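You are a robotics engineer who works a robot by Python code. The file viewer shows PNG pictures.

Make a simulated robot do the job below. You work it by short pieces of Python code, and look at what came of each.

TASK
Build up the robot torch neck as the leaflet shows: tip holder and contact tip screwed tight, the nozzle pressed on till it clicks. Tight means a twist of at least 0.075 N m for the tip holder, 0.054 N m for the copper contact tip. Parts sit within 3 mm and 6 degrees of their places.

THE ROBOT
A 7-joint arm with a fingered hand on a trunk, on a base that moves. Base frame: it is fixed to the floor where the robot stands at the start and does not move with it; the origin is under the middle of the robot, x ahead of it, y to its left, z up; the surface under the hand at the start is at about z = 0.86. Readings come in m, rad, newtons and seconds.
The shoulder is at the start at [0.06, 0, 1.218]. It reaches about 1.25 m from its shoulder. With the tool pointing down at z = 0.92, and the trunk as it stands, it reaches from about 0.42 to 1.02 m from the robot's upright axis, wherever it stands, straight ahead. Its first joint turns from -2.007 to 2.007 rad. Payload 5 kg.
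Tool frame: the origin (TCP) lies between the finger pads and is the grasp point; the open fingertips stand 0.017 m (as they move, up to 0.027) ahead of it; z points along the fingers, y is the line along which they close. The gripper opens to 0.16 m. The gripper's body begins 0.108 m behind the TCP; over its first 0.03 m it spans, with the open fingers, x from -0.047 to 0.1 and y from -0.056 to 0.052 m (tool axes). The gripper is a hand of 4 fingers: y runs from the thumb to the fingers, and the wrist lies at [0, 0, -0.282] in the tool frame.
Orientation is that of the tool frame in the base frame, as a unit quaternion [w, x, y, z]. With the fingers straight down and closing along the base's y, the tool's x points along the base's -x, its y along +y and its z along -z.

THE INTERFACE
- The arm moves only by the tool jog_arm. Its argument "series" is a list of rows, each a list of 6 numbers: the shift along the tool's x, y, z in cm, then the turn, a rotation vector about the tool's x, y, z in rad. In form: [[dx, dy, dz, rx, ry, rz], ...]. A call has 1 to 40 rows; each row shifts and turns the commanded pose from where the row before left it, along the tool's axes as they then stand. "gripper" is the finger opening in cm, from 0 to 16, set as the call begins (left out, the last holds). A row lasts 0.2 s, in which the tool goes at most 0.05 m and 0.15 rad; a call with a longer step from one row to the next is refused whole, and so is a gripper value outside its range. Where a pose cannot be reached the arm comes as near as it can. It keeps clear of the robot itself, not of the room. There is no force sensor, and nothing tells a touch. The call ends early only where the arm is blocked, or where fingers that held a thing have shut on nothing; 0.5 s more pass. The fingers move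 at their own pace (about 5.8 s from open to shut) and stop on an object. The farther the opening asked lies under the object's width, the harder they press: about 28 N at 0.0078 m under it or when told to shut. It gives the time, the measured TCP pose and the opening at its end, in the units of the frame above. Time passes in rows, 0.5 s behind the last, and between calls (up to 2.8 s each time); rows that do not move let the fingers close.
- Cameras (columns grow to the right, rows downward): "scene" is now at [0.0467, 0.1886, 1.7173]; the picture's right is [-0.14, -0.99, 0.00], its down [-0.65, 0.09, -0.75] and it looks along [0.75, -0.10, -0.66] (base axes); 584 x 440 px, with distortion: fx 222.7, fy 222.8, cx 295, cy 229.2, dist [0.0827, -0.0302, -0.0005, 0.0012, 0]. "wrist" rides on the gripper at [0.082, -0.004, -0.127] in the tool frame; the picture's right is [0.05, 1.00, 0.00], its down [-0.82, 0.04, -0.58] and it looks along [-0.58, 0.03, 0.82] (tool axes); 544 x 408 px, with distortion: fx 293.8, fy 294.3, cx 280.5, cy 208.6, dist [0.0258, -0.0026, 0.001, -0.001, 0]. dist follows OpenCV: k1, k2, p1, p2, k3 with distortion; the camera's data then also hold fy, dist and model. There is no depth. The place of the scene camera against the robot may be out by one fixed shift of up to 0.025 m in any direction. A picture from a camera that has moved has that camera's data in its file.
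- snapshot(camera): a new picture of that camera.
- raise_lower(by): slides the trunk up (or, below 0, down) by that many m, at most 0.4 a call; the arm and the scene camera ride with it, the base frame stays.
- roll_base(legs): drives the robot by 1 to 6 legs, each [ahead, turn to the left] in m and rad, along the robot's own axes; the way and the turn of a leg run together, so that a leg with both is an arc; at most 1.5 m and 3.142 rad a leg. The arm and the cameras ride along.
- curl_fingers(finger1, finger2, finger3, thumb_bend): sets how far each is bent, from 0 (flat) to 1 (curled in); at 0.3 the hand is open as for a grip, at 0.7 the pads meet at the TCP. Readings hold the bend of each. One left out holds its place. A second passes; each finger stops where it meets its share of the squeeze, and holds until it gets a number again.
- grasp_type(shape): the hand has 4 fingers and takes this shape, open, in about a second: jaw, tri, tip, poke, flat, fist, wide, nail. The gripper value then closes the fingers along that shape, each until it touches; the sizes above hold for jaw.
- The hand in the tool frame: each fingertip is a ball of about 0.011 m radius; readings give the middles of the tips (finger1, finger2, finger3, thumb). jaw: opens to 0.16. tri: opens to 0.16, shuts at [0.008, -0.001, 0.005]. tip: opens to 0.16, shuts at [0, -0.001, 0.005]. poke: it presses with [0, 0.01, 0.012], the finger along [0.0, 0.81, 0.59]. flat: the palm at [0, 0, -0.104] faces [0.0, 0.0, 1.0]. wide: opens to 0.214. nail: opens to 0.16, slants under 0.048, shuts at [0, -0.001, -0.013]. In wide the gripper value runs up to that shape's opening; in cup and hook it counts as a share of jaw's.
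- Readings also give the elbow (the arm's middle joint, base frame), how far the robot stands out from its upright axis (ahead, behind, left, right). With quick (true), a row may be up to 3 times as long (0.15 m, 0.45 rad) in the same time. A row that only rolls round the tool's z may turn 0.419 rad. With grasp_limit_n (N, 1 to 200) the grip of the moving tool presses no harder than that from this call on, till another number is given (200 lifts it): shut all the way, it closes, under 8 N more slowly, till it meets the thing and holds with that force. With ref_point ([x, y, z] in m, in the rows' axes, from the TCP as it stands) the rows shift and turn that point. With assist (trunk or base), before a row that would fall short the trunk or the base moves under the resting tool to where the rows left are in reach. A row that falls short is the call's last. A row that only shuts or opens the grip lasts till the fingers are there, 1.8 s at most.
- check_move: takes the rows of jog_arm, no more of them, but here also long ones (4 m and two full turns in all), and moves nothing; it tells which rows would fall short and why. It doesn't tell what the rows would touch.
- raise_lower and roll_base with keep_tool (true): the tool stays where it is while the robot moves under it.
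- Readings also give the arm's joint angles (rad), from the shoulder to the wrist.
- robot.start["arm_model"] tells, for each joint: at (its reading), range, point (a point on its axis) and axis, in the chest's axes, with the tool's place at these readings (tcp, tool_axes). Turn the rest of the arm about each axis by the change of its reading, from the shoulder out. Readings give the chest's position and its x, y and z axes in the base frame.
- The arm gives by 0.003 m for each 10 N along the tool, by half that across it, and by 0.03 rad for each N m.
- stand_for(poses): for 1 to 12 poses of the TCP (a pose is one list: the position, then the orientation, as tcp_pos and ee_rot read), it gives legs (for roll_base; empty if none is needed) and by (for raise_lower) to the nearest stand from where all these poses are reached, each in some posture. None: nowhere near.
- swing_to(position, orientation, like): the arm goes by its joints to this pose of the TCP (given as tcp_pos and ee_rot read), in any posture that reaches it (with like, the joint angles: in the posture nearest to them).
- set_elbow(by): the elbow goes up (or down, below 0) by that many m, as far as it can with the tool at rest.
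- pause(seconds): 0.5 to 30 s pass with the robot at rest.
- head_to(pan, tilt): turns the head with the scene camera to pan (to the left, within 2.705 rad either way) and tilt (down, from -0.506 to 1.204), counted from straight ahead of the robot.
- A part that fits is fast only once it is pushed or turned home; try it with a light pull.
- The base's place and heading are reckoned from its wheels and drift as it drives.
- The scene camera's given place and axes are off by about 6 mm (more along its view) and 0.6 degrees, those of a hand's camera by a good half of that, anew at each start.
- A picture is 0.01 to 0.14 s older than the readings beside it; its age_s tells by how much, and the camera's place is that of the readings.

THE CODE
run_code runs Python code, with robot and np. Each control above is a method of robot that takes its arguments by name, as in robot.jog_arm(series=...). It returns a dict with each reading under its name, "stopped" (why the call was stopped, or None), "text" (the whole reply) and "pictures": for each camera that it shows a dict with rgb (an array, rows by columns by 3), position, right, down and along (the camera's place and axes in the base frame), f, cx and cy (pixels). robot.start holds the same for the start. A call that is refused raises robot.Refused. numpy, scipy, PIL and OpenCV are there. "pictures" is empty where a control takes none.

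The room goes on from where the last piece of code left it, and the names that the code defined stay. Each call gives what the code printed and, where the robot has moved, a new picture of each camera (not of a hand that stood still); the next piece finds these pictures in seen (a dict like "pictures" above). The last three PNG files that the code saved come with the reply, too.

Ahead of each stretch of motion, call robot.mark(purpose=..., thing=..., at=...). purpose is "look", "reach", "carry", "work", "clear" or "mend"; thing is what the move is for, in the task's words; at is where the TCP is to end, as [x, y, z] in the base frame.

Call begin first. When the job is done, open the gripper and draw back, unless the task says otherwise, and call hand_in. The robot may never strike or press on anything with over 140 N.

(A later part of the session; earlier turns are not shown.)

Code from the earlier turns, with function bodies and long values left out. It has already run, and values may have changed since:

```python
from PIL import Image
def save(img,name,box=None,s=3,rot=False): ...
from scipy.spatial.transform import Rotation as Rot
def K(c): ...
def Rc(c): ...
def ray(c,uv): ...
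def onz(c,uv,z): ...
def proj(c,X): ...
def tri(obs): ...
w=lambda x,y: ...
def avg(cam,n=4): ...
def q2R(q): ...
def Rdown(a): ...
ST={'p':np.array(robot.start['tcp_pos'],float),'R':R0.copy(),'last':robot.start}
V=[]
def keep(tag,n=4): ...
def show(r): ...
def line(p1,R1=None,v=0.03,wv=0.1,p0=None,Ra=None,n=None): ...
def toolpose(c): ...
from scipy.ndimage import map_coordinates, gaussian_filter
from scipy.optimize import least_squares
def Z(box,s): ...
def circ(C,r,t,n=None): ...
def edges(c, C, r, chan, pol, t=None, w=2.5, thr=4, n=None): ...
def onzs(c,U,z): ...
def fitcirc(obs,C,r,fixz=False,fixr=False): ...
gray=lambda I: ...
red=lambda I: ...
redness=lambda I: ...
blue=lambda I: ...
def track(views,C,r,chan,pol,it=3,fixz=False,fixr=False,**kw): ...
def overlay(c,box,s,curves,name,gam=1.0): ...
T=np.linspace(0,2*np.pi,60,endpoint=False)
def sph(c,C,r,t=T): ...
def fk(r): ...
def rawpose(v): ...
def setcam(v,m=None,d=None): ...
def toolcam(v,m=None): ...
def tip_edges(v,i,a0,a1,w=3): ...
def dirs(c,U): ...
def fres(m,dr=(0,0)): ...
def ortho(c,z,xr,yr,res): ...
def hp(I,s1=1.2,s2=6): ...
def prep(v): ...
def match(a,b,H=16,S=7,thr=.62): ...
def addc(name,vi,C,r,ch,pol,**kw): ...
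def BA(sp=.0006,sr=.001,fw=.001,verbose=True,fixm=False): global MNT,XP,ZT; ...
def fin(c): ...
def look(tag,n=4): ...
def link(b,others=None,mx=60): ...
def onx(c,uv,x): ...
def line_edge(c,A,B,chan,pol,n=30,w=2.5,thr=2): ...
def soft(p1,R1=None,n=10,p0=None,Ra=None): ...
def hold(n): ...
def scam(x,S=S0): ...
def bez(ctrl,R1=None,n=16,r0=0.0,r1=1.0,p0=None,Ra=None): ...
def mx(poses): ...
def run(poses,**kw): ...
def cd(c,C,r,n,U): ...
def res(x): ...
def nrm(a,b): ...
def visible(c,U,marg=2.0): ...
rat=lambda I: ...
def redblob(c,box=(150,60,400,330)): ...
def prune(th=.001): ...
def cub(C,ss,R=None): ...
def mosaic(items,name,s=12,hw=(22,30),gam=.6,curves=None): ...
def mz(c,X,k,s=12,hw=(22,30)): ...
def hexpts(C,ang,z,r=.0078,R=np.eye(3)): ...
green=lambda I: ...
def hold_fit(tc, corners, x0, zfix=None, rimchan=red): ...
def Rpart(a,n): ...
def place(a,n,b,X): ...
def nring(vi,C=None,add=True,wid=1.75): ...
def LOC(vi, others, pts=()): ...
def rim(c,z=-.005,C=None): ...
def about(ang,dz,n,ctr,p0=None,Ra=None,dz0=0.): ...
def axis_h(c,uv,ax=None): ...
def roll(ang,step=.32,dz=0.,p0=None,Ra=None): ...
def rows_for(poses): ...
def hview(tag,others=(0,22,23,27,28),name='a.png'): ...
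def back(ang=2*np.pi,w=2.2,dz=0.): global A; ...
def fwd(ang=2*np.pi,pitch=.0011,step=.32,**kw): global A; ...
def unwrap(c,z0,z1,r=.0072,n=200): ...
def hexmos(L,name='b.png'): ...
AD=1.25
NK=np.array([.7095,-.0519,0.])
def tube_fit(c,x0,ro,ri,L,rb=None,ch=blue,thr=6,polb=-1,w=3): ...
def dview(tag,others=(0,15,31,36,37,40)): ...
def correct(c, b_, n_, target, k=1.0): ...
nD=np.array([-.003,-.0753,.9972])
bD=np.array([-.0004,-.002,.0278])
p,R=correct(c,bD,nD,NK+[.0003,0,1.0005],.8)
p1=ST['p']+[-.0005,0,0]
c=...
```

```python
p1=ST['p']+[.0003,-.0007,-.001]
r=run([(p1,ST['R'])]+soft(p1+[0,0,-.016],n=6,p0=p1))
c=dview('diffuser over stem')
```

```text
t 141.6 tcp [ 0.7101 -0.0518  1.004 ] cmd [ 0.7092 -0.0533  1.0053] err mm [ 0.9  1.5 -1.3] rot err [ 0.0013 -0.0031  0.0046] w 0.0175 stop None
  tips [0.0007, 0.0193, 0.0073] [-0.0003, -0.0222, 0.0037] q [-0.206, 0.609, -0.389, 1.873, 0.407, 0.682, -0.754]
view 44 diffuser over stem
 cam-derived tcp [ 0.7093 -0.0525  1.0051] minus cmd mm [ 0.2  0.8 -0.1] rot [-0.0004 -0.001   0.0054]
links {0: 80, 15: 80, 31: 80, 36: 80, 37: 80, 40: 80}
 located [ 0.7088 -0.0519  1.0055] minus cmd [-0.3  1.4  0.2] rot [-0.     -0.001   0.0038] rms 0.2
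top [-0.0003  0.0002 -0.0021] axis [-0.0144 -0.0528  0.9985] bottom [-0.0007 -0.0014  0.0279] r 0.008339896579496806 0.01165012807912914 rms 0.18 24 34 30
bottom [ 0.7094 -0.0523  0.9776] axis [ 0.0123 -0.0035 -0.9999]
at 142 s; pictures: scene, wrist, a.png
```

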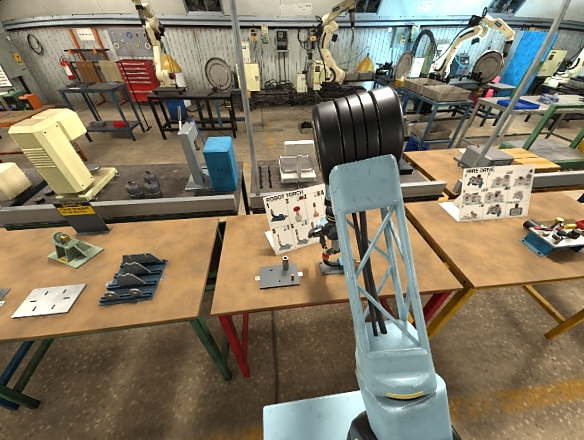

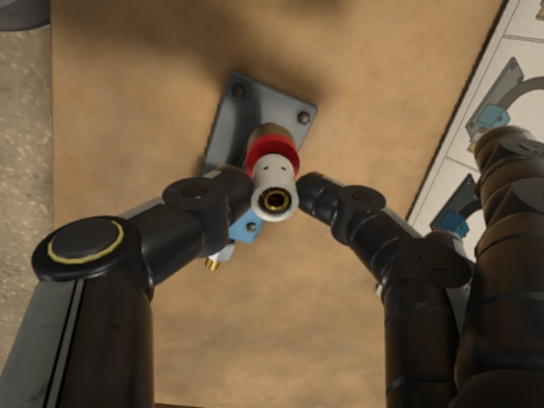

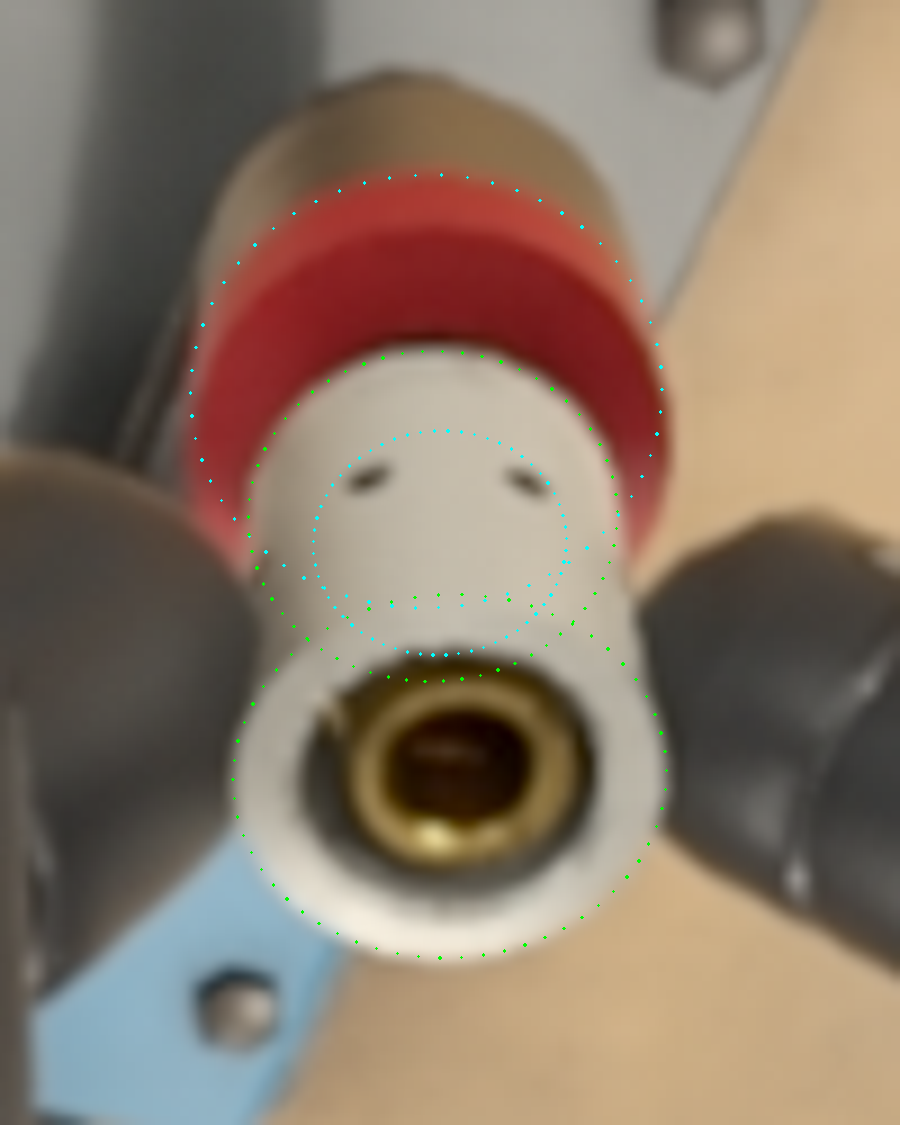

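```python
r=run(soft(ST['p']+[.0005,0,-.0102],n=4))
c=dview('diffuser seated')
```

```text
t 142.7 tcp [ 0.7091 -0.0539  0.995 ] cmd [ 0.7097 -0.0533  0.9951] err mm [-0.6 -0.6 -0.1] rot err [-0.002  -0.0008  0.0073] w 0.0178 stop None
  tips [0.0007, 0.0193, 0.0073] [-0.0003, -0.0222, 0.0037] q [-0.199, 0.623, -0.38, 1.873, 0.414, 0.668, -0.759]
view 45 diffuser seated
 cam-derived tcp [ 0.7087 -0.0526  0.9967] minus cmd mm [-0.9  0.7  1.6] rot [-0.0011 -0.0005  0.005 ]
links {0: 76, 15: 80, 31: 80, 36: 80, 37: 80, 40: 80}
 located [ 0.7093 -0.0519  0.9964] minus cmd [-0.4  1.5  1.4] rot [-0.0001 -0.0002  0.0035] rms 0.22
top [-0.0008  0.0003 -0.0021] axis [-0.0065 -0.0645  0.9979] bottom [-0.001  -0.0017  0.0278] r 0.00877941312941304 0.011681678293888194 rms 0.26 24 23 30
bottom [ 0.7096 -0.0526  0.9685] axis [-0.0021  0.0001 -1.    ]
at 143 s; pictures: scene, wrist, a.png
```

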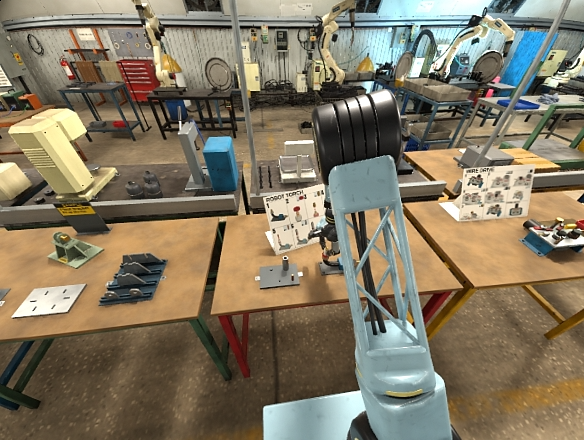

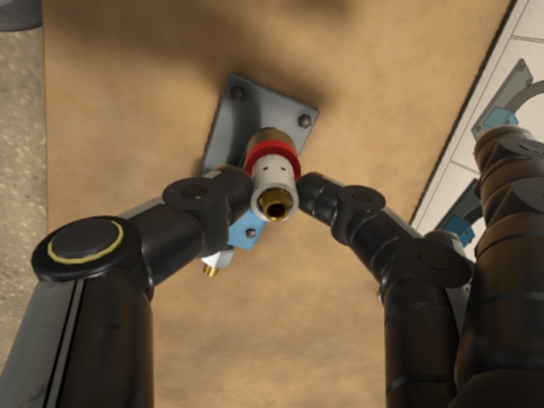

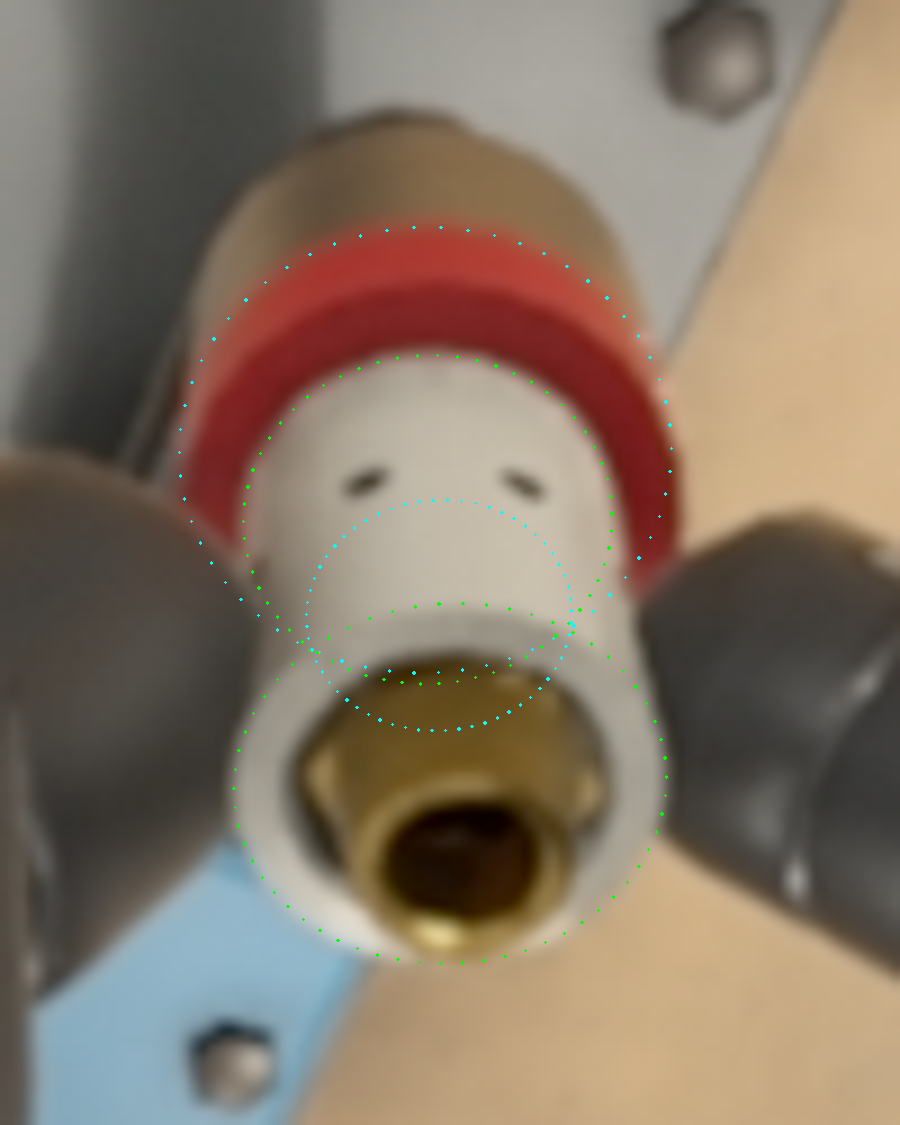

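```python
def profile(c,C,zs,r0,ch,w=4):
    d=np.array(C)-c['position'];s=np.array([-d[1],d[0],0]);s/=np.linalg.norm(s);I=c['rgb']
    for z in zs:
        out=[]
        for sg in(-1,1):
            rr=np.linspace(r0-w*1e-3,r0+w*1e-3,81);U=proj(c,[np.array([C[0],C[1],z])+sg*s*q for q in rr])
            v=np.array([map_coordinates(I[...,k],[U[:,1],U[:,0]],order=1) for k in range(3)]).T;g=gaussian_filter(np.linalg.norm(np.gradient(v,axis=0),axis=1),3);out.append(rr[g.argmax()]*1e3)
        print(round(z,4),np.round(out,1),round(sum(out),1),end=' | ')
    print()
profile(V[11],XP['tipc'],np.arange(.876,.911,.003),.0045,None,2.5)
profile(V[6],XP['noz'],np.arange(.878,.949,.005),.0135,None,4)
profile(V[38],XP['noz'],np.arange(.903,.949,.005),.0135,None,4)
im=Image.new('RGB',(1500,800))
for k,(v,b,s) in enumerate([(1,(155,335,200,380),14),(1,(205,275,245,340),11),(15,(300,350,350,408),9)]):
    save(V[v]['rgb'],'t.bmp',b,s,True);im.paste(Image.open('t.bmp'),([0,630,1070][k],0))
im.save('a.png')
save(V[22]['rgb'],'b.png',(0,60,120,360),5,True)
```

```text
0.876 [5.5 5.7] 11.2 | 0.879 [5.8 5.8] 11.6 | 0.882 [5.6 5.9] 11.5 | 0.885 [5.8 6. ] 11.8 | 0.888 [5.6 5.7] 11.3 | 0.891 [5.8 5.7] 11.6 | 0.894 [5.6 5.9] 11.5 | 0.897 [5.7 5.7] 11.4 | 0.9 [5.8 5.7] 11.6 | 0.903 [5.1 5.2] 10.3 | 0.906 [4.2 4.1] 8.3 | 0.909 [2.6 2.5] 5.1 | 
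0.878 [15.  14.6] 29.6 | 0.883 [14.9 14.6] 29.5 | 0.888 [14.8 14.6] 29.4 | 0.893 [14.8 14.6] 29.4 | 0.898 [14.8 14.8] 29.6 | 0.903 [14.8 14.9] 29.7 | 0.908 [14.8 14.6] 29.4 | 0.913 [14.7 14.7] 29.4 | 0.918 [14.7 14.8] 29.5 | 0.923 [14.8 14.7] 29.5 | 0.928 [14.2 14.2] 28.4 | 0.933 [13.5 13.3] 26.8 | 0.938 [12.6 12.6] 25.2 | 0.943 [11.9 11.7] 23.6 | 0.948 [11.3 16.7] 28.0 | 
0.903 [14.9 14.9] 29.8 | 0.908 [14.9 12.9] 27.8 | 0.913 [14.8 15.2] 30.0 | 0.918 [14.8 12.6] 27.4 | 0.923 [14.9 13.8] 28.7 | 0.928 [14.2 14.6] 28.8 | 0.933 [13.3 15.5] 28.8 | 0.938 [12.5 16.6] 29.1 | 0.943 [11.7 11.8] 23.5 | 0.948 [10.8 11. ] 21.8 |
at 143 s; pictures: a.png, b.png
```

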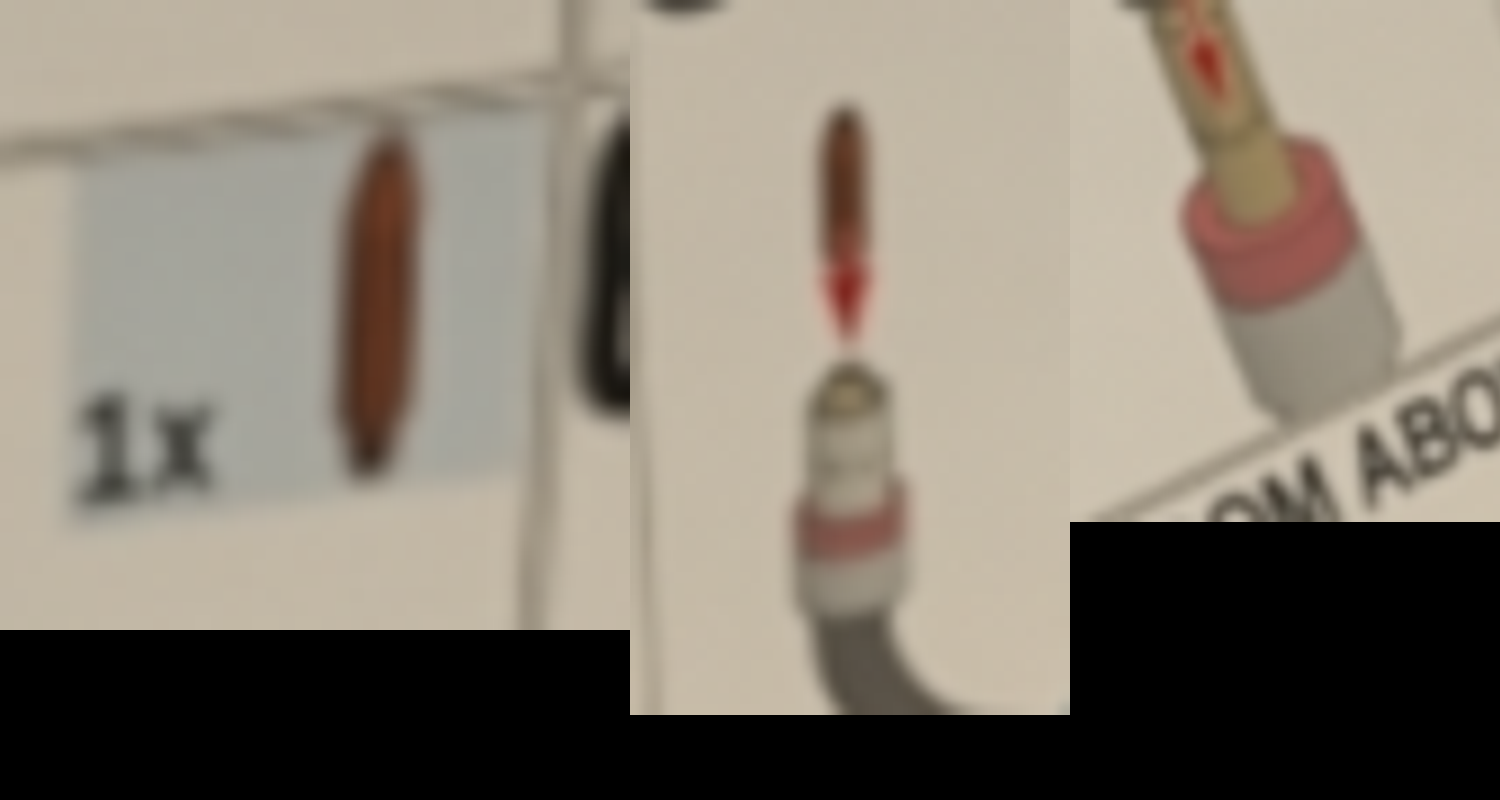

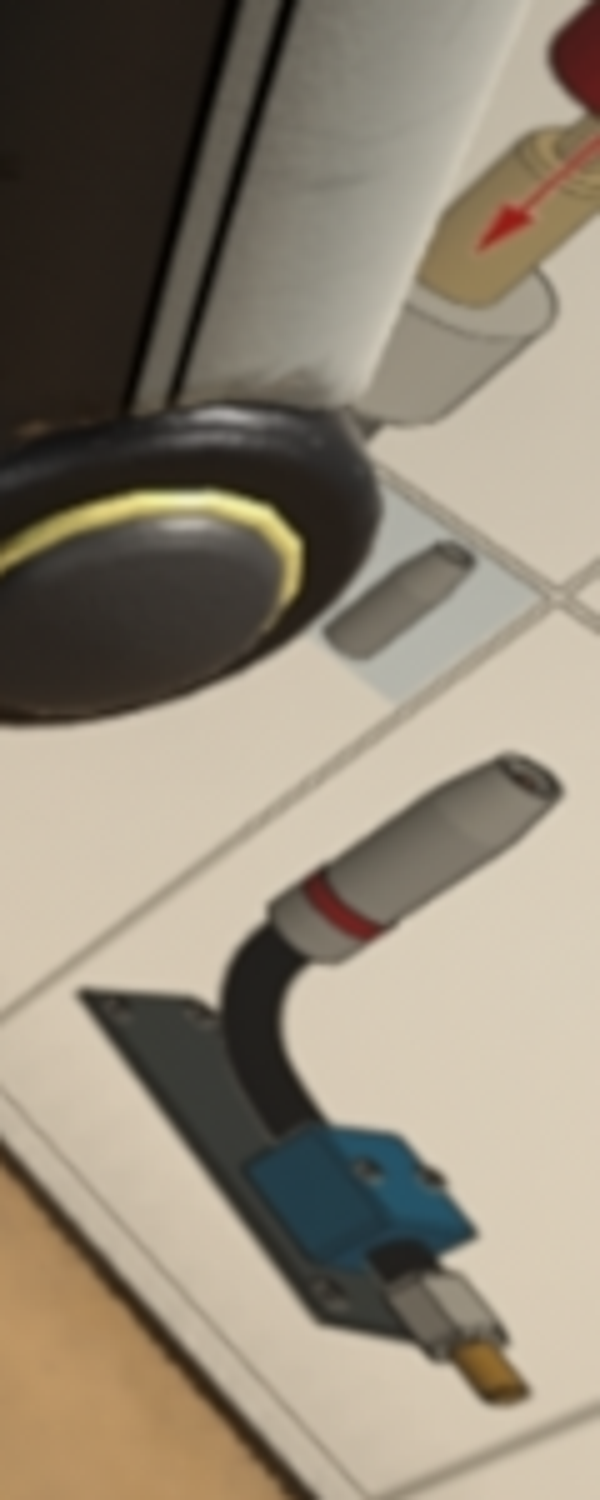

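```python
robot.mark(purpose='clear',thing='white gas diffuser',at=[.7097,-.0533,1.032])
r=run(hold(3)+line(ST['p']+[0,0,.037],n=4),gripper=3.1)
AC=-.25;nC=np.array([0,-.07,1.]);nC/=np.linalg.norm(nC)
Ct=XP['tipc'].copy()
pC,RC=place(AC,nC,[0,-.0003,.005],[Ct[0],Ct[1]-.0005,.8895])
robot.mark(purpose='reach',thing='copper contact tip',at=[float(x) for x in pC])
path=bez([[.665,.02,1.045],pC+[-.005,0,.13],pC+[0,0,.028]],RC,n=15,r1=.9)
print(mx(path),[tuple(np.round(p,3).tolist()) for p,R in path])
r=run(path,gripper=2.0)
c=look('above contact tip');vi=len(V)-1
addc('tipc',vi,XP['tipc'],.003,gray,-1,w=3);LOC(vi,[0,1,2,7,10]);print('tip grip pt in tool',c['Rt'].T@(np.array([Ct[0],Ct[1],c['p'][2]-.005])-c['p']))
overlay(c,(200,120,350,240),8,[(proj(c,circ(Ct,.003,T)),'cyan'),(proj(c,circ([Ct[0],Ct[1],.8733],.00575,T)),'cyan')],'a.png',.7)
```

```text
t 145.4 tcp [ 0.7089 -0.0528  1.0318] cmd [ 0.7097 -0.0533  1.0321] err mm [-0.8  0.5 -0.3] rot err [-0.002  -0.0008  0.0073] w 0.0328 stop None
  tips [-0.0002, 0.0261, 0.0062] [-0.0003, -0.0271, 0.0035] q [-0.23, 0.576, -0.421, 1.862, 0.393, 0.73, -0.74]
(15, np.float64(2.2024534096877955), np.float64(0.13859619170814758)) [(0.708, -0.051, 1.033), (0.703, -0.043, 1.034), (0.697, -0.03, 1.035), (0.689, -0.014, 1.036), (0.681, 0.005, 1.035), (0.674, 0.025, 1.031), (0.667, 0.045, 1.025), (0.662, 0.064, 1.015), (0.659, 0.08, 1.002), (0.657, 0.092, 0.986), (0.656, 0.1, 0.969), (0.656, 0.105, 0.952), (0.656, 0.107, 0.937), (0.657, 0.108, 0.926), (0.657, 0.108, 0.923)]
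t 148.9 tcp [0.6554 0.1074 0.9222] cmd [0.6567 0.1076 0.9225] err mm [-1.3 -0.2 -0.3] rot err [0.0026 0.0014 0.0069] w 0.0202 stop None
  tips [-0.0002, 0.0208, 0.0061] [0.0002, -0.0229, 0.0056] q [-0.145, 0.668, 0.002, 1.962, 0.143, 0.524, -1.806]
view 46 above contact tip
 cam-derived tcp [0.6564 0.1073 0.9216] minus cmd mm [-0.3 -0.3 -0.9] rot [ 0.0026 -0.0006  0.0046]
tipc 46 [0.6571 0.1074 0.91  ] 3.02 0.14 48
links {0: 80, 1: 71, 2: 49, 7: 33, 10: 40}
 located [0.6555 0.1078 0.9228] minus cmd [-1.3  0.2  0.3] rot [0.004  0.0003 0.0054] rms 0.24
tip grip pt in tool [-0.0013 -0.0004  0.005 ]
at 149 s; pictures: scene, wrist, a.png
```

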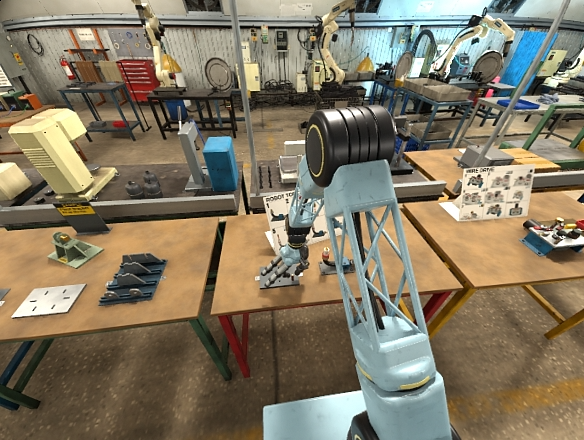

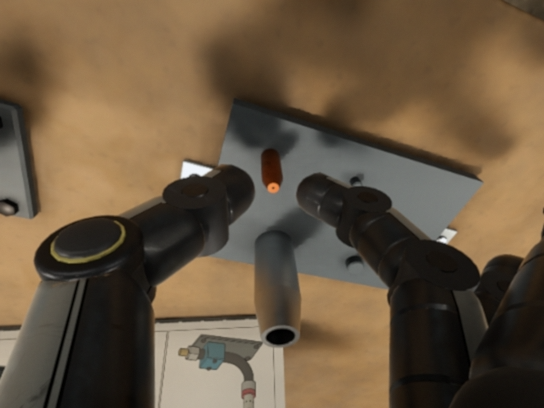

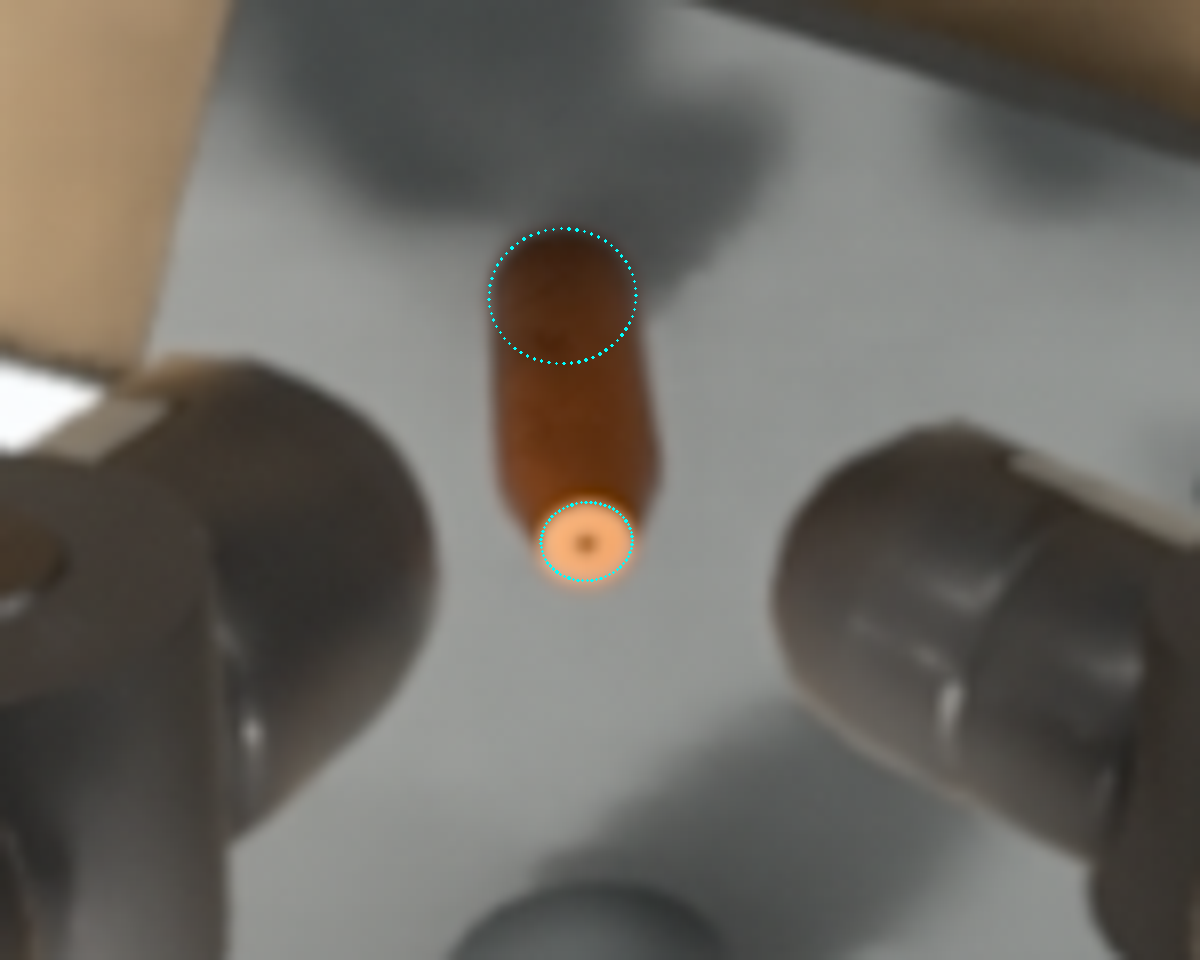

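```python
r=run(soft([ST['p'][0]+.0014,ST['p'][1]+.0002,.8942],n=6))
c=look('at contact tip');vi=len(V)-1
addc('tipc',vi,XP['tipc'],.003,gray,-1,w=3.5);LOC(vi,[0,1,2,7,46]);g=c['Rt'].T@(np.array([Ct[0],Ct[1],c['p'][2]-.005])-c['p']);print('tip grip pt in tool',g)
if abs(g[0])<.0007 and abs(g[1]+.0004)<.001:
    r=run(hold(1),gripper=0,grasp_limit_n=7.5)
    c=look('contact tip gripped');vi=len(V)-1;LOC(vi,[0,2,46,47])
overlay(c,(225,135,325,245),10,[(proj(c,circ(Ct,.003,T)),'cyan'),(proj(c,circ([Ct[0],Ct[1],.8733],.00575,T)),'cyan')],'a.png',.6)
```

```text
t 150.5 tcp [0.6569 0.1072 0.8932] cmd [0.6581 0.1078 0.8942] err mm [-1.2 -0.6 -1. ] rot err [0.0026 0.0014 0.0069] w 0.0202 stop None
  tips [-0.0002, 0.0208, 0.0061] [0.0002, -0.0229, 0.0056] q [-0.136, 0.716, 0.01, 1.955, 0.141, 0.482, -1.808]
view 47 at contact tip
 cam-derived tcp [0.6575 0.1068 0.8945] minus cmd mm [-0.6 -1.   0.3] rot [ 0.004  -0.0006  0.0052]
tipc 47 [0.6574 0.108  0.91  ] 3.04 0.26 48
links {0: 43, 1: 35, 2: 24, 7: 25, 46: 48}
 located [0.6567 0.107  0.8948] minus cmd [-1.4 -0.8  0.6] rot [ 0.0033 -0.0001  0.0046] rms 0.3
tip grip pt in tool [-0.0003  0.0008  0.0051]
at 151 s; pictures: scene, wrist, a.png
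```

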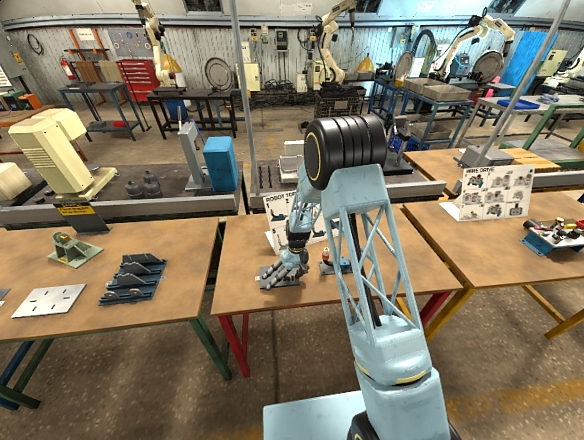

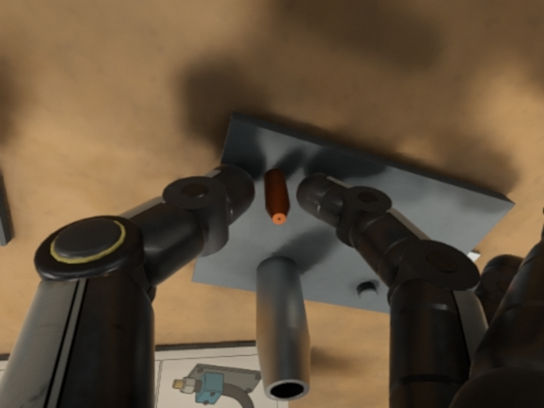

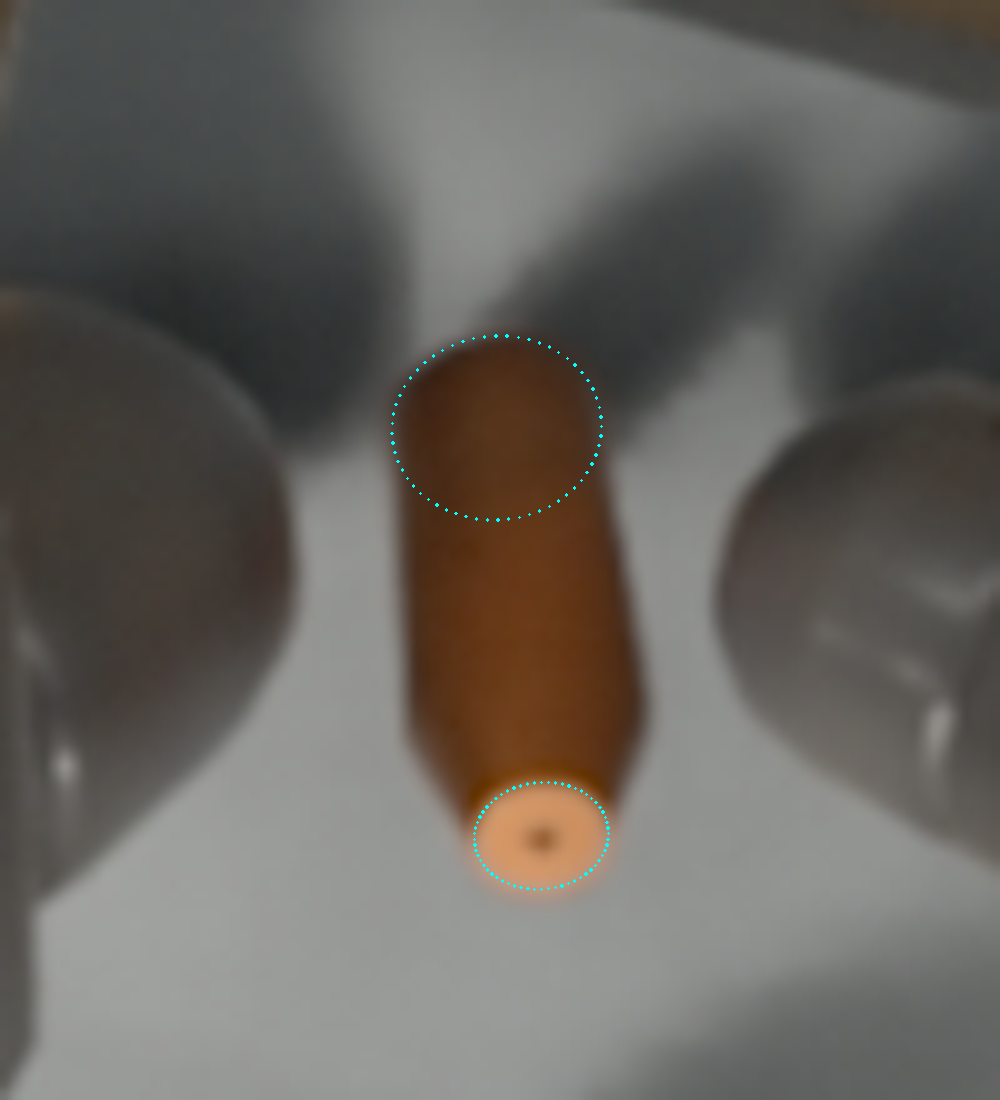

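```python
p1=ST['p']+[0,.0009,0]
r=run([(p1,ST['R'])])
r=run(hold(1),gripper=0,grasp_limit_n=7.5)
c=look('contact tip gripped');vi=len(V)-1;LOC(vi,[0,2,46,47]);zt=(c['Rt'].T@(Ct-c['p']))[2]
def tiptop(c,z,C=None):
    o=track([toolcam(c)],[-.0003,.0012,z] if C is None else C,.003,gray,-1,fixz=True,w=3.5,it=4);print(' tip top in tool',o[0],round(o[1]*1e3,2),round(o[2],2));return o[0]
t0=tiptop(c,zt)
robot.mark(purpose='carry',thing='copper contact tip',at=[.7095,-.0519,1.033])
p0=ST['p'].copy()
if r['width']>.006:
    r=run([(p0+[0,0,z],ST['R']) for z in(.002,.006,.012,.019,.024)])
    c=look('contact tip lifted');t1=tiptop(c,zt)
mosaic([(V[i],V[i]['p']) for i in(vi,len(V)-1)],'a.png',s=10,hw=(35,45),gam=.55)
```

```text
t 151.0 tcp [0.6567 0.1091 0.8924] cmd [0.6581 0.1087 0.8942] err mm [-1.4  0.4 -1.8] rot err [ 0.0028 -0.0006  0.0069] w 0.0202 stop None
  tips [-0.0002, 0.0208, 0.0061] [0.0002, -0.0229, 0.0056] q [-0.138, 0.717, 0.01, 1.955, 0.14, 0.482, -1.806]
t 152.5 tcp [0.6566 0.1089 0.8923] cmd [0.6581 0.1087 0.8942] err mm [-1.5  0.2 -1.9] rot err [0.0026 0.0014 0.0069] w 0.0081 stop None
  tips [-0.0003, 0.0153, 0.0054] [0.0007, -0.0148, 0.0041] q [-0.138, 0.717, 0.01, 1.955, 0.14, 0.482, -1.806]
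view 48 contact tip gripped
 cam-derived tcp [0.6571 0.1082 0.8943] minus cmd mm [-1.  -0.5  0.1] rot [ 0.0021 -0.0006  0.003 ]
links {0: 37, 2: 20, 46: 40, 47: 50}
 located [0.6569 0.1081 0.8945] minus cmd [-1.3 -0.6  0.3] rot [ 0.0022 -0.0012  0.0047] rms 0.34
 tip top in tool [-0.0002  0.0003 -0.0155] 3.06 1.29
t 153.9 tcp [0.6571 0.109  0.9159] cmd [0.6581 0.1087 0.9182] err mm [-1.   0.3 -2.3] rot err [ 0.0028 -0.0006  0.0069] w 0.0081 stop None
  tips [-0.0003, 0.0153, 0.0054] [0.0007, -0.0148, 0.0041] q [-0.14, 0.677, 0.01, 1.957, 0.133, 0.518, -1.796]
view 49 contact tip lifted
 cam-derived tcp [0.6568 0.1082 0.9179] minus cmd mm [-1.3 -0.5 -0.3] rot [ 0.0028 -0.0014  0.0035]
 tip top in tool [-0.0012 -0.0005 -0.0155] 3.65 1.33
at 154 s; pictures: scene, wrist, a.png
```

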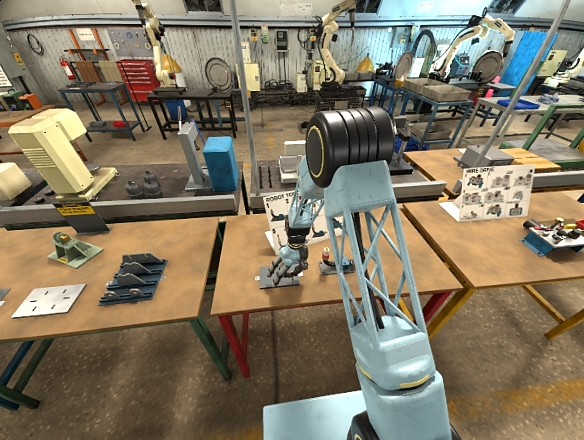

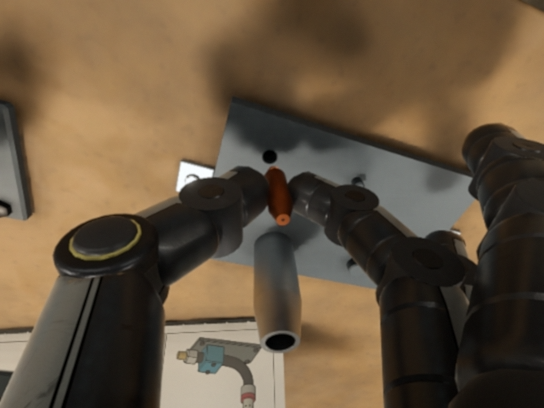

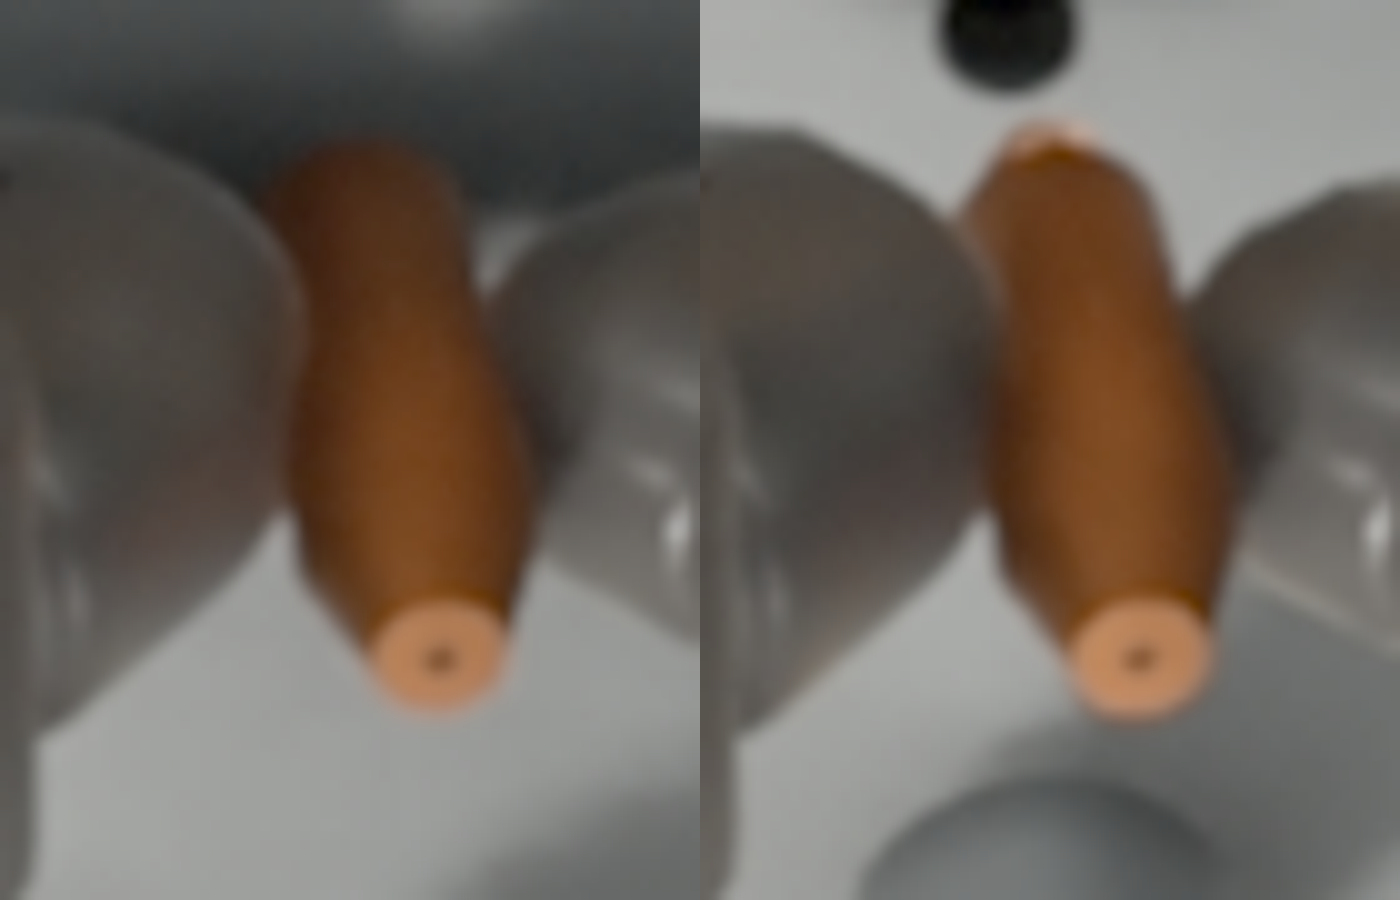

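```python
cop=lambda I:I[...,0]-I[...,2]
def tipdot(c,guess=(282,219)):
    I=gray(c['rgb']);g=gaussian_filter(I,2.2)-gaussian_filter(I,.9);g=g+0.35*(gaussian_filter(red(c['rgb']),3)-gaussian_filter(red(c['rgb']),7))*0
    x0,y0=int(guess[0]),int(guess[1]);xs=np.arange(x0-6,x0+6.01,.1);ys=np.arange(y0-6,y0+6.01,.1);X,Y=np.meshgrid(xs,ys)
    Is=gaussian_filter(I,.6);f=lambda dx,dy:map_coordinates(Is,[Y+dy,X+dx],order=3)
    ring=np.array([f(2.6*np.cos(a),2.4*np.sin(a)) for a in np.linspace(0,2*np.pi,12,endpoint=False)])
    s=ring.min(0)-f(0,0);i=np.unravel_index(s.argmax(),s.shape);m=(X-X[i])**2+(Y-Y[i])**2<1;v=np.where(m,f(0,0),1e9);i=np.unravel_index(v.argmin(),v.shape);return np.array([X[i],Y[i]])
TL=.0367
def tip_fit(c,z=-.0155,name='a.png',guess=(282,219),n0=(0,-.11)):
    tc=toolcam(c);u=tipdot(c,guess);top=onz(tc,u,z);x=np.array(n0,float)
    for it in range(4):
        n=nrm(*x);U=edges(tc,top+n*TL,.00575,green,1,n=n,w=2.5,t=np.linspace(-1.15,1.4,30),thr=4)
        x=least_squares(lambda y:cd(tc,top+nrm(*y)*TL,.00575,nrm(*y),U),x,loss='soft_l1',f_scale=.15).x
    n=nrm(*x);print('top',top,'axis',n,'shoulder',top+n*TL,len(U))
    overlay(c,(235,125,315,240),10,[(proj(tc,circ(top,.003,T,n)),'lime'),(proj(tc,circ(top+n*TL,.00575,T,n)),'lime'),(proj(tc,circ(top+n*.009,.00575,T[::2],n)),'lime'),(proj(tc,circ(top+n*(TL+.009),.0033,T[::2],n)),'yellow'),(proj(c,circ(NK+[0,0,1.0068],.0043,T)),'cyan'),(proj(c,circ(NK+[0,0,.961],.016,T)),'cyan'),(U,'red')],name,.6)
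    return top,n
tT,nT=tip_fit(V[49],name='b.png')
AT=-1.35
p,R=place(AT,nT,tT+nT*(TL+.009),NK+[0,-.0008,1.030])
path=bez([ST['p']+[0,0,.12],[.665,.03,1.085],p],R,n=15,r0=.1);print(mx(path),[tuple(np.round(p,3).tolist()) for p,R in path])
r=run(path)
c=look('tip above holder');vi=len(V)-1
addc('noz',vi,XP['noz'],.0113,blue,-1,w=3);LOC(vi,[0,22,23,25,28]);tT,nT=tip_fit(c)
print('end',c['p']+c['Rt']@(tT+nT*(TL+.009)),'axis',c['Rt']@nT)
```

```text
top [-0.0006  0.004  -0.0155] axis [ 0.0241 -0.1236  0.992 ] shoulder [ 0.0003 -0.0005  0.0209] 30
(15, np.float64(2.3977127559385947), np.float64(0.10171019001115038)) [(0.658, 0.109, 0.923), (0.658, 0.108, 0.935), (0.658, 0.106, 0.953), (0.659, 0.102, 0.975), (0.66, 0.094, 0.997), (0.662, 0.083, 1.018), (0.665, 0.068, 1.036), (0.67, 0.05, 1.05), (0.676, 0.03, 1.06), (0.683, 0.009, 1.065), (0.691, -0.01, 1.066), (0.698, -0.028, 1.065), (0.705, -0.041, 1.063), (0.71, -0.05, 1.061), (0.711, -0.053, 1.06)]
t 157.4 tcp [ 0.7107 -0.052   1.0595] cmd [ 0.7115 -0.0534  1.0598] err mm [-0.8  1.4 -0.3] rot err [-0.0007 -0.0016  0.0064] w 0.0081 stop None
  tips [-0.0003, 0.0153, 0.0054] [0.0007, -0.0148, 0.0041] q [0.274, 0.595, 0.243, 1.705, -0.112, 0.974, -2.923]
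view 50 tip above holder
 cam-derived tcp [ 0.7117 -0.0516  1.0604] minus cmd mm [0.2 1.7 0.6] rot [-0.0001 -0.0014  0.0078]
noz 50 [0.7271 0.1311 0.9491] 11.55 0.23 48
links {0: 80, 22: 80, 23: 80, 25: 80, 28: 80}
 located [ 0.7112 -0.051   1.0603] minus cmd [-0.2  2.3  0.5] rot [ 0.0016 -0.0012  0.0074] rms 0.33
top [-0.0006  0.0041 -0.0155] axis [ 0.0275 -0.1241  0.9919] shoulder [ 0.0004 -0.0005  0.0209] 30
end [ 0.7092 -0.0504  1.0305] axis [ 0.001  -0.0018 -1.    ]
at 157 s; pictures: scene, wrist, b.png, a.png
```

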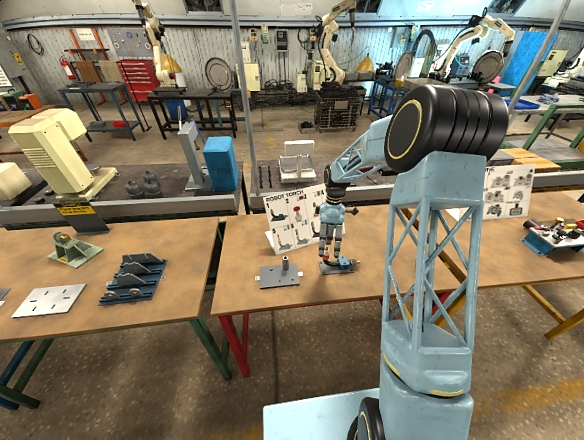

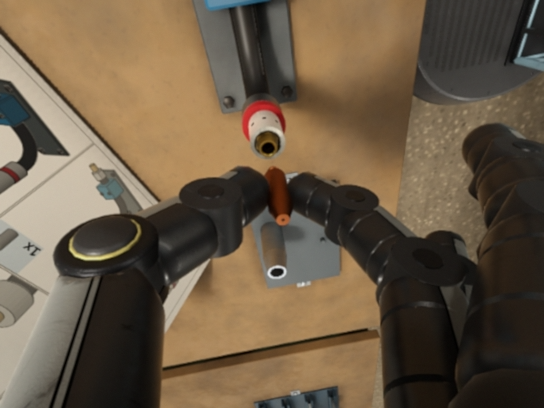

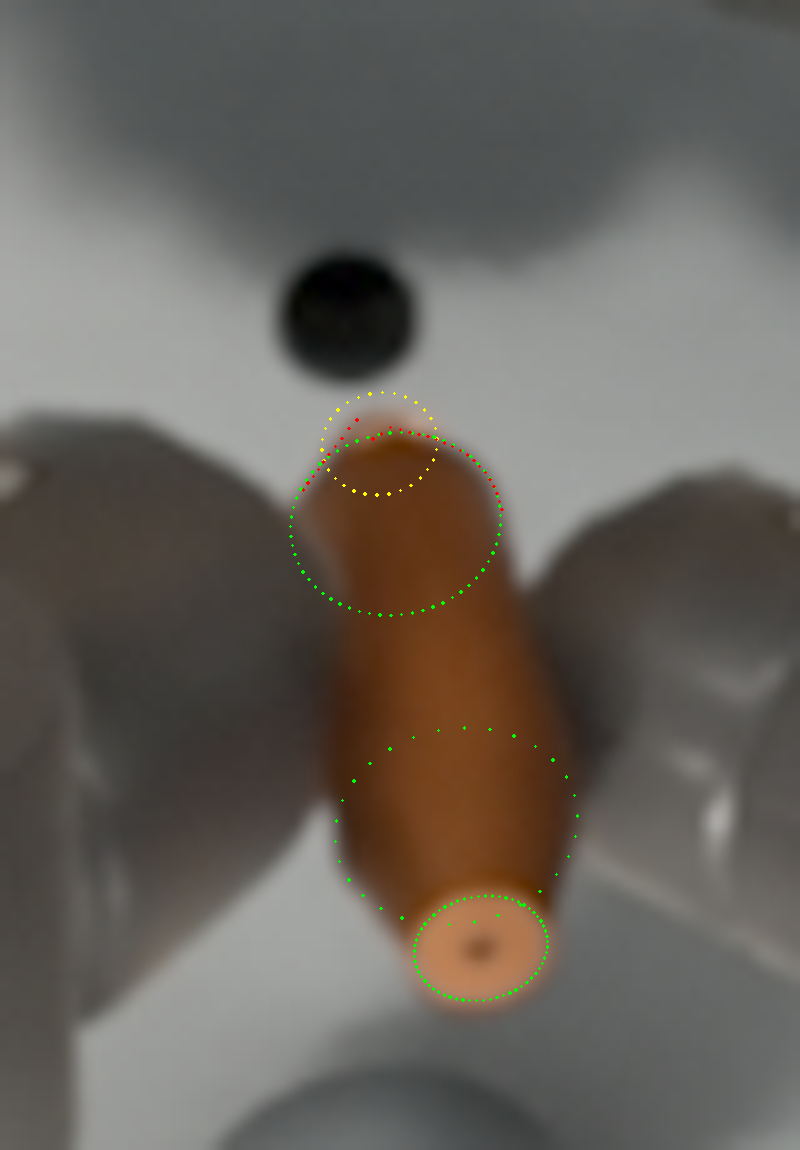

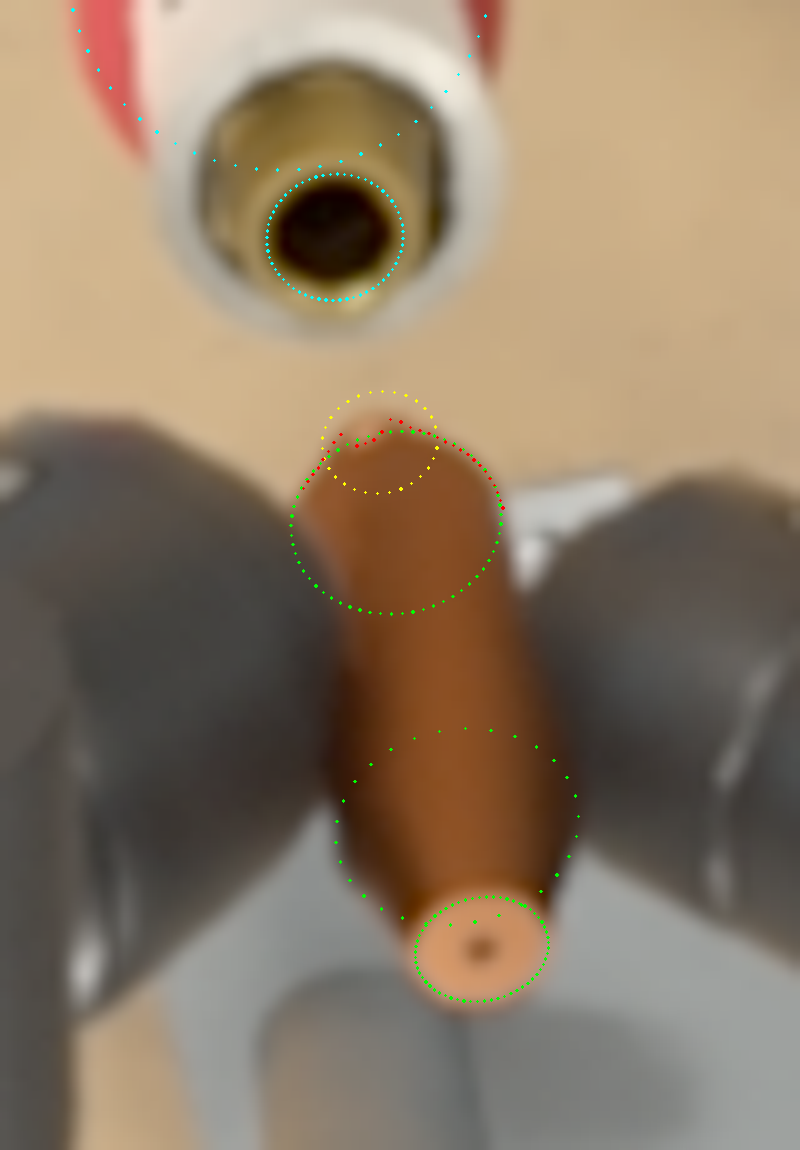

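```python
def htop(vi,z=1.0068,t=None):
    c=V[vi];d=NK-c['position'];a=np.arctan2(d[1],d[0])+np.pi
    return addc('htop',vi,NK+[0,0,z],.0042,red,1,w=3,t=a+(np.linspace(-2.2,2.2,40) if t is None else t))
for k in(34,35,36,37,44,45,50):htop(k)
prune();BA(verbose=False);c=V[50];print(c['p'],c['p']-ST['p'])
NK=XP['htop']*[1,1,0];HZ=XP['htop'][2]
nT=nrm(.016,-.125);SL=.0075;eT=tT+nT*(TL+SL)
print('end',c['p']+c['Rt']@eT,'axis',c['Rt']@nT)
p,R=correct(c,eT,nT,NK+[0,.0005,HZ+.004])
r=run(soft(p,R,n=6))
c=look('tip over bore');vi=len(V)-1
addc('noz',vi,XP['noz'],.0113,blue,-1,w=3);LOC(vi,[0,22,23,25,50]);t_,n_=tip_fit(c)
print('end',c['p']+c['Rt']@eT,'axis',c['Rt']@nT)
```

```text
htop 34 [ 0.7096 -0.0518  1.0068] 4.32 0.09 40
htop 35 [ 0.7096 -0.0518  1.0068] 4.3 0.11 40
htop 36 [ 0.7095 -0.0518  1.0068] 4.34 0.09 40
htop 37 [ 0.7095 -0.0517  1.0068] 4.32 0.1 40
htop 44 [ 0.7093 -0.0518  1.0068] 4.15 0.13 40
htop 45 [ 0.7094 -0.0516  1.0068] 4.18 0.88 39
htop 50 [ 0.7097 -0.0521  1.0068] 3.95 0.11 40
mount [-0.0036  0.0024  0.0065  0.     -0.     -0.0089] sd [0.0001 0.0002 0.0004 0.0002 0.0002 0.0008] dr [-0.001  -0.0001] ZT 0.8613 0.0004 rms [0.48, 0.61, 0.35, 1.05, 0.5]
ring [0.6662 0.2404 0.8818] [0.3 0.2 0.5]
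holder [0.712  0.2265 0.8971] [0.2 0.2 0.4]
tipc [0.6567 0.1082 0.91  ] [0.2 0.2 0.4]
diff [0.6716 0.1598 0.903 ] [0.2 0.2 0.4]
noz [0.7268 0.1322 0.9491] [0.2 0.2 0.4]
ring2 [0.6633 0.2402 0.882 ] [0.5 0.3 1. ]
stud [ 0.7095 -0.052   0.9917] [0.2 0.2 0.5]
shoulder [ 0.7093 -0.0519  0.9814] [0.2 0.2 0.5]
collar [ 0.7095 -0.0518  0.9614] [0.5 0.4 1.3]
nb1 [ 0.6797 -0.0436  0.8717] [0.3 0.4 0.7]
bolt [ 0.6905 -0.1445  0.9096] [0.5 1.  1.7]
nring [ 0.7094 -0.0522  0.9702] [0.2 0.9 2. ]
htop [ 0.7094 -0.0519  1.0067] [0.2 0.2 0.4]
[ 0.7113 -0.0511  1.0603] [-0.0002  0.0023  0.0005]
end [ 0.7094 -0.05    1.032 ] axis [ 0.0036  0.0097 -0.9999]
t 158.6 tcp [ 0.7111 -0.0535  1.0383] cmd [ 0.7116 -0.0545  1.0385] err mm [-0.5  1.  -0.2] rot err [-0.0022 -0.0039  0.0071] w 0.0081 stop None
  tips [-0.0003, 0.0153, 0.0054] [0.0007, -0.0148, 0.0041] q [0.323, 0.632, 0.314, 1.714, -0.185, 0.946, -2.864]
view 51 tip over bore
 cam-derived tcp [ 0.7118 -0.0529  1.0396] minus cmd mm [0.2 1.6 1.1] rot [-0.0003 -0.0043  0.005 ]
noz 51 [0.7271 0.1321 0.9491] 11.63 0.22 48
links {0: 80, 22: 80, 23: 80, 25: 80, 50: 80}
 located [ 0.7116 -0.0525  1.039 ] minus cmd [-0.   2.   0.5] rot [ 0.0015 -0.0034  0.0053] rms 0.31
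top [-0.0006  0.0043 -0.0155] axis [ 0.0202 -0.1198  0.9926] shoulder [ 0.0002 -0.0001  0.0209] 25
end [ 0.7097 -0.0517  1.0106] axis [ 0.0021 -0.0002 -1.    ]
at 159 s; pictures: scene, wrist, a.png
```

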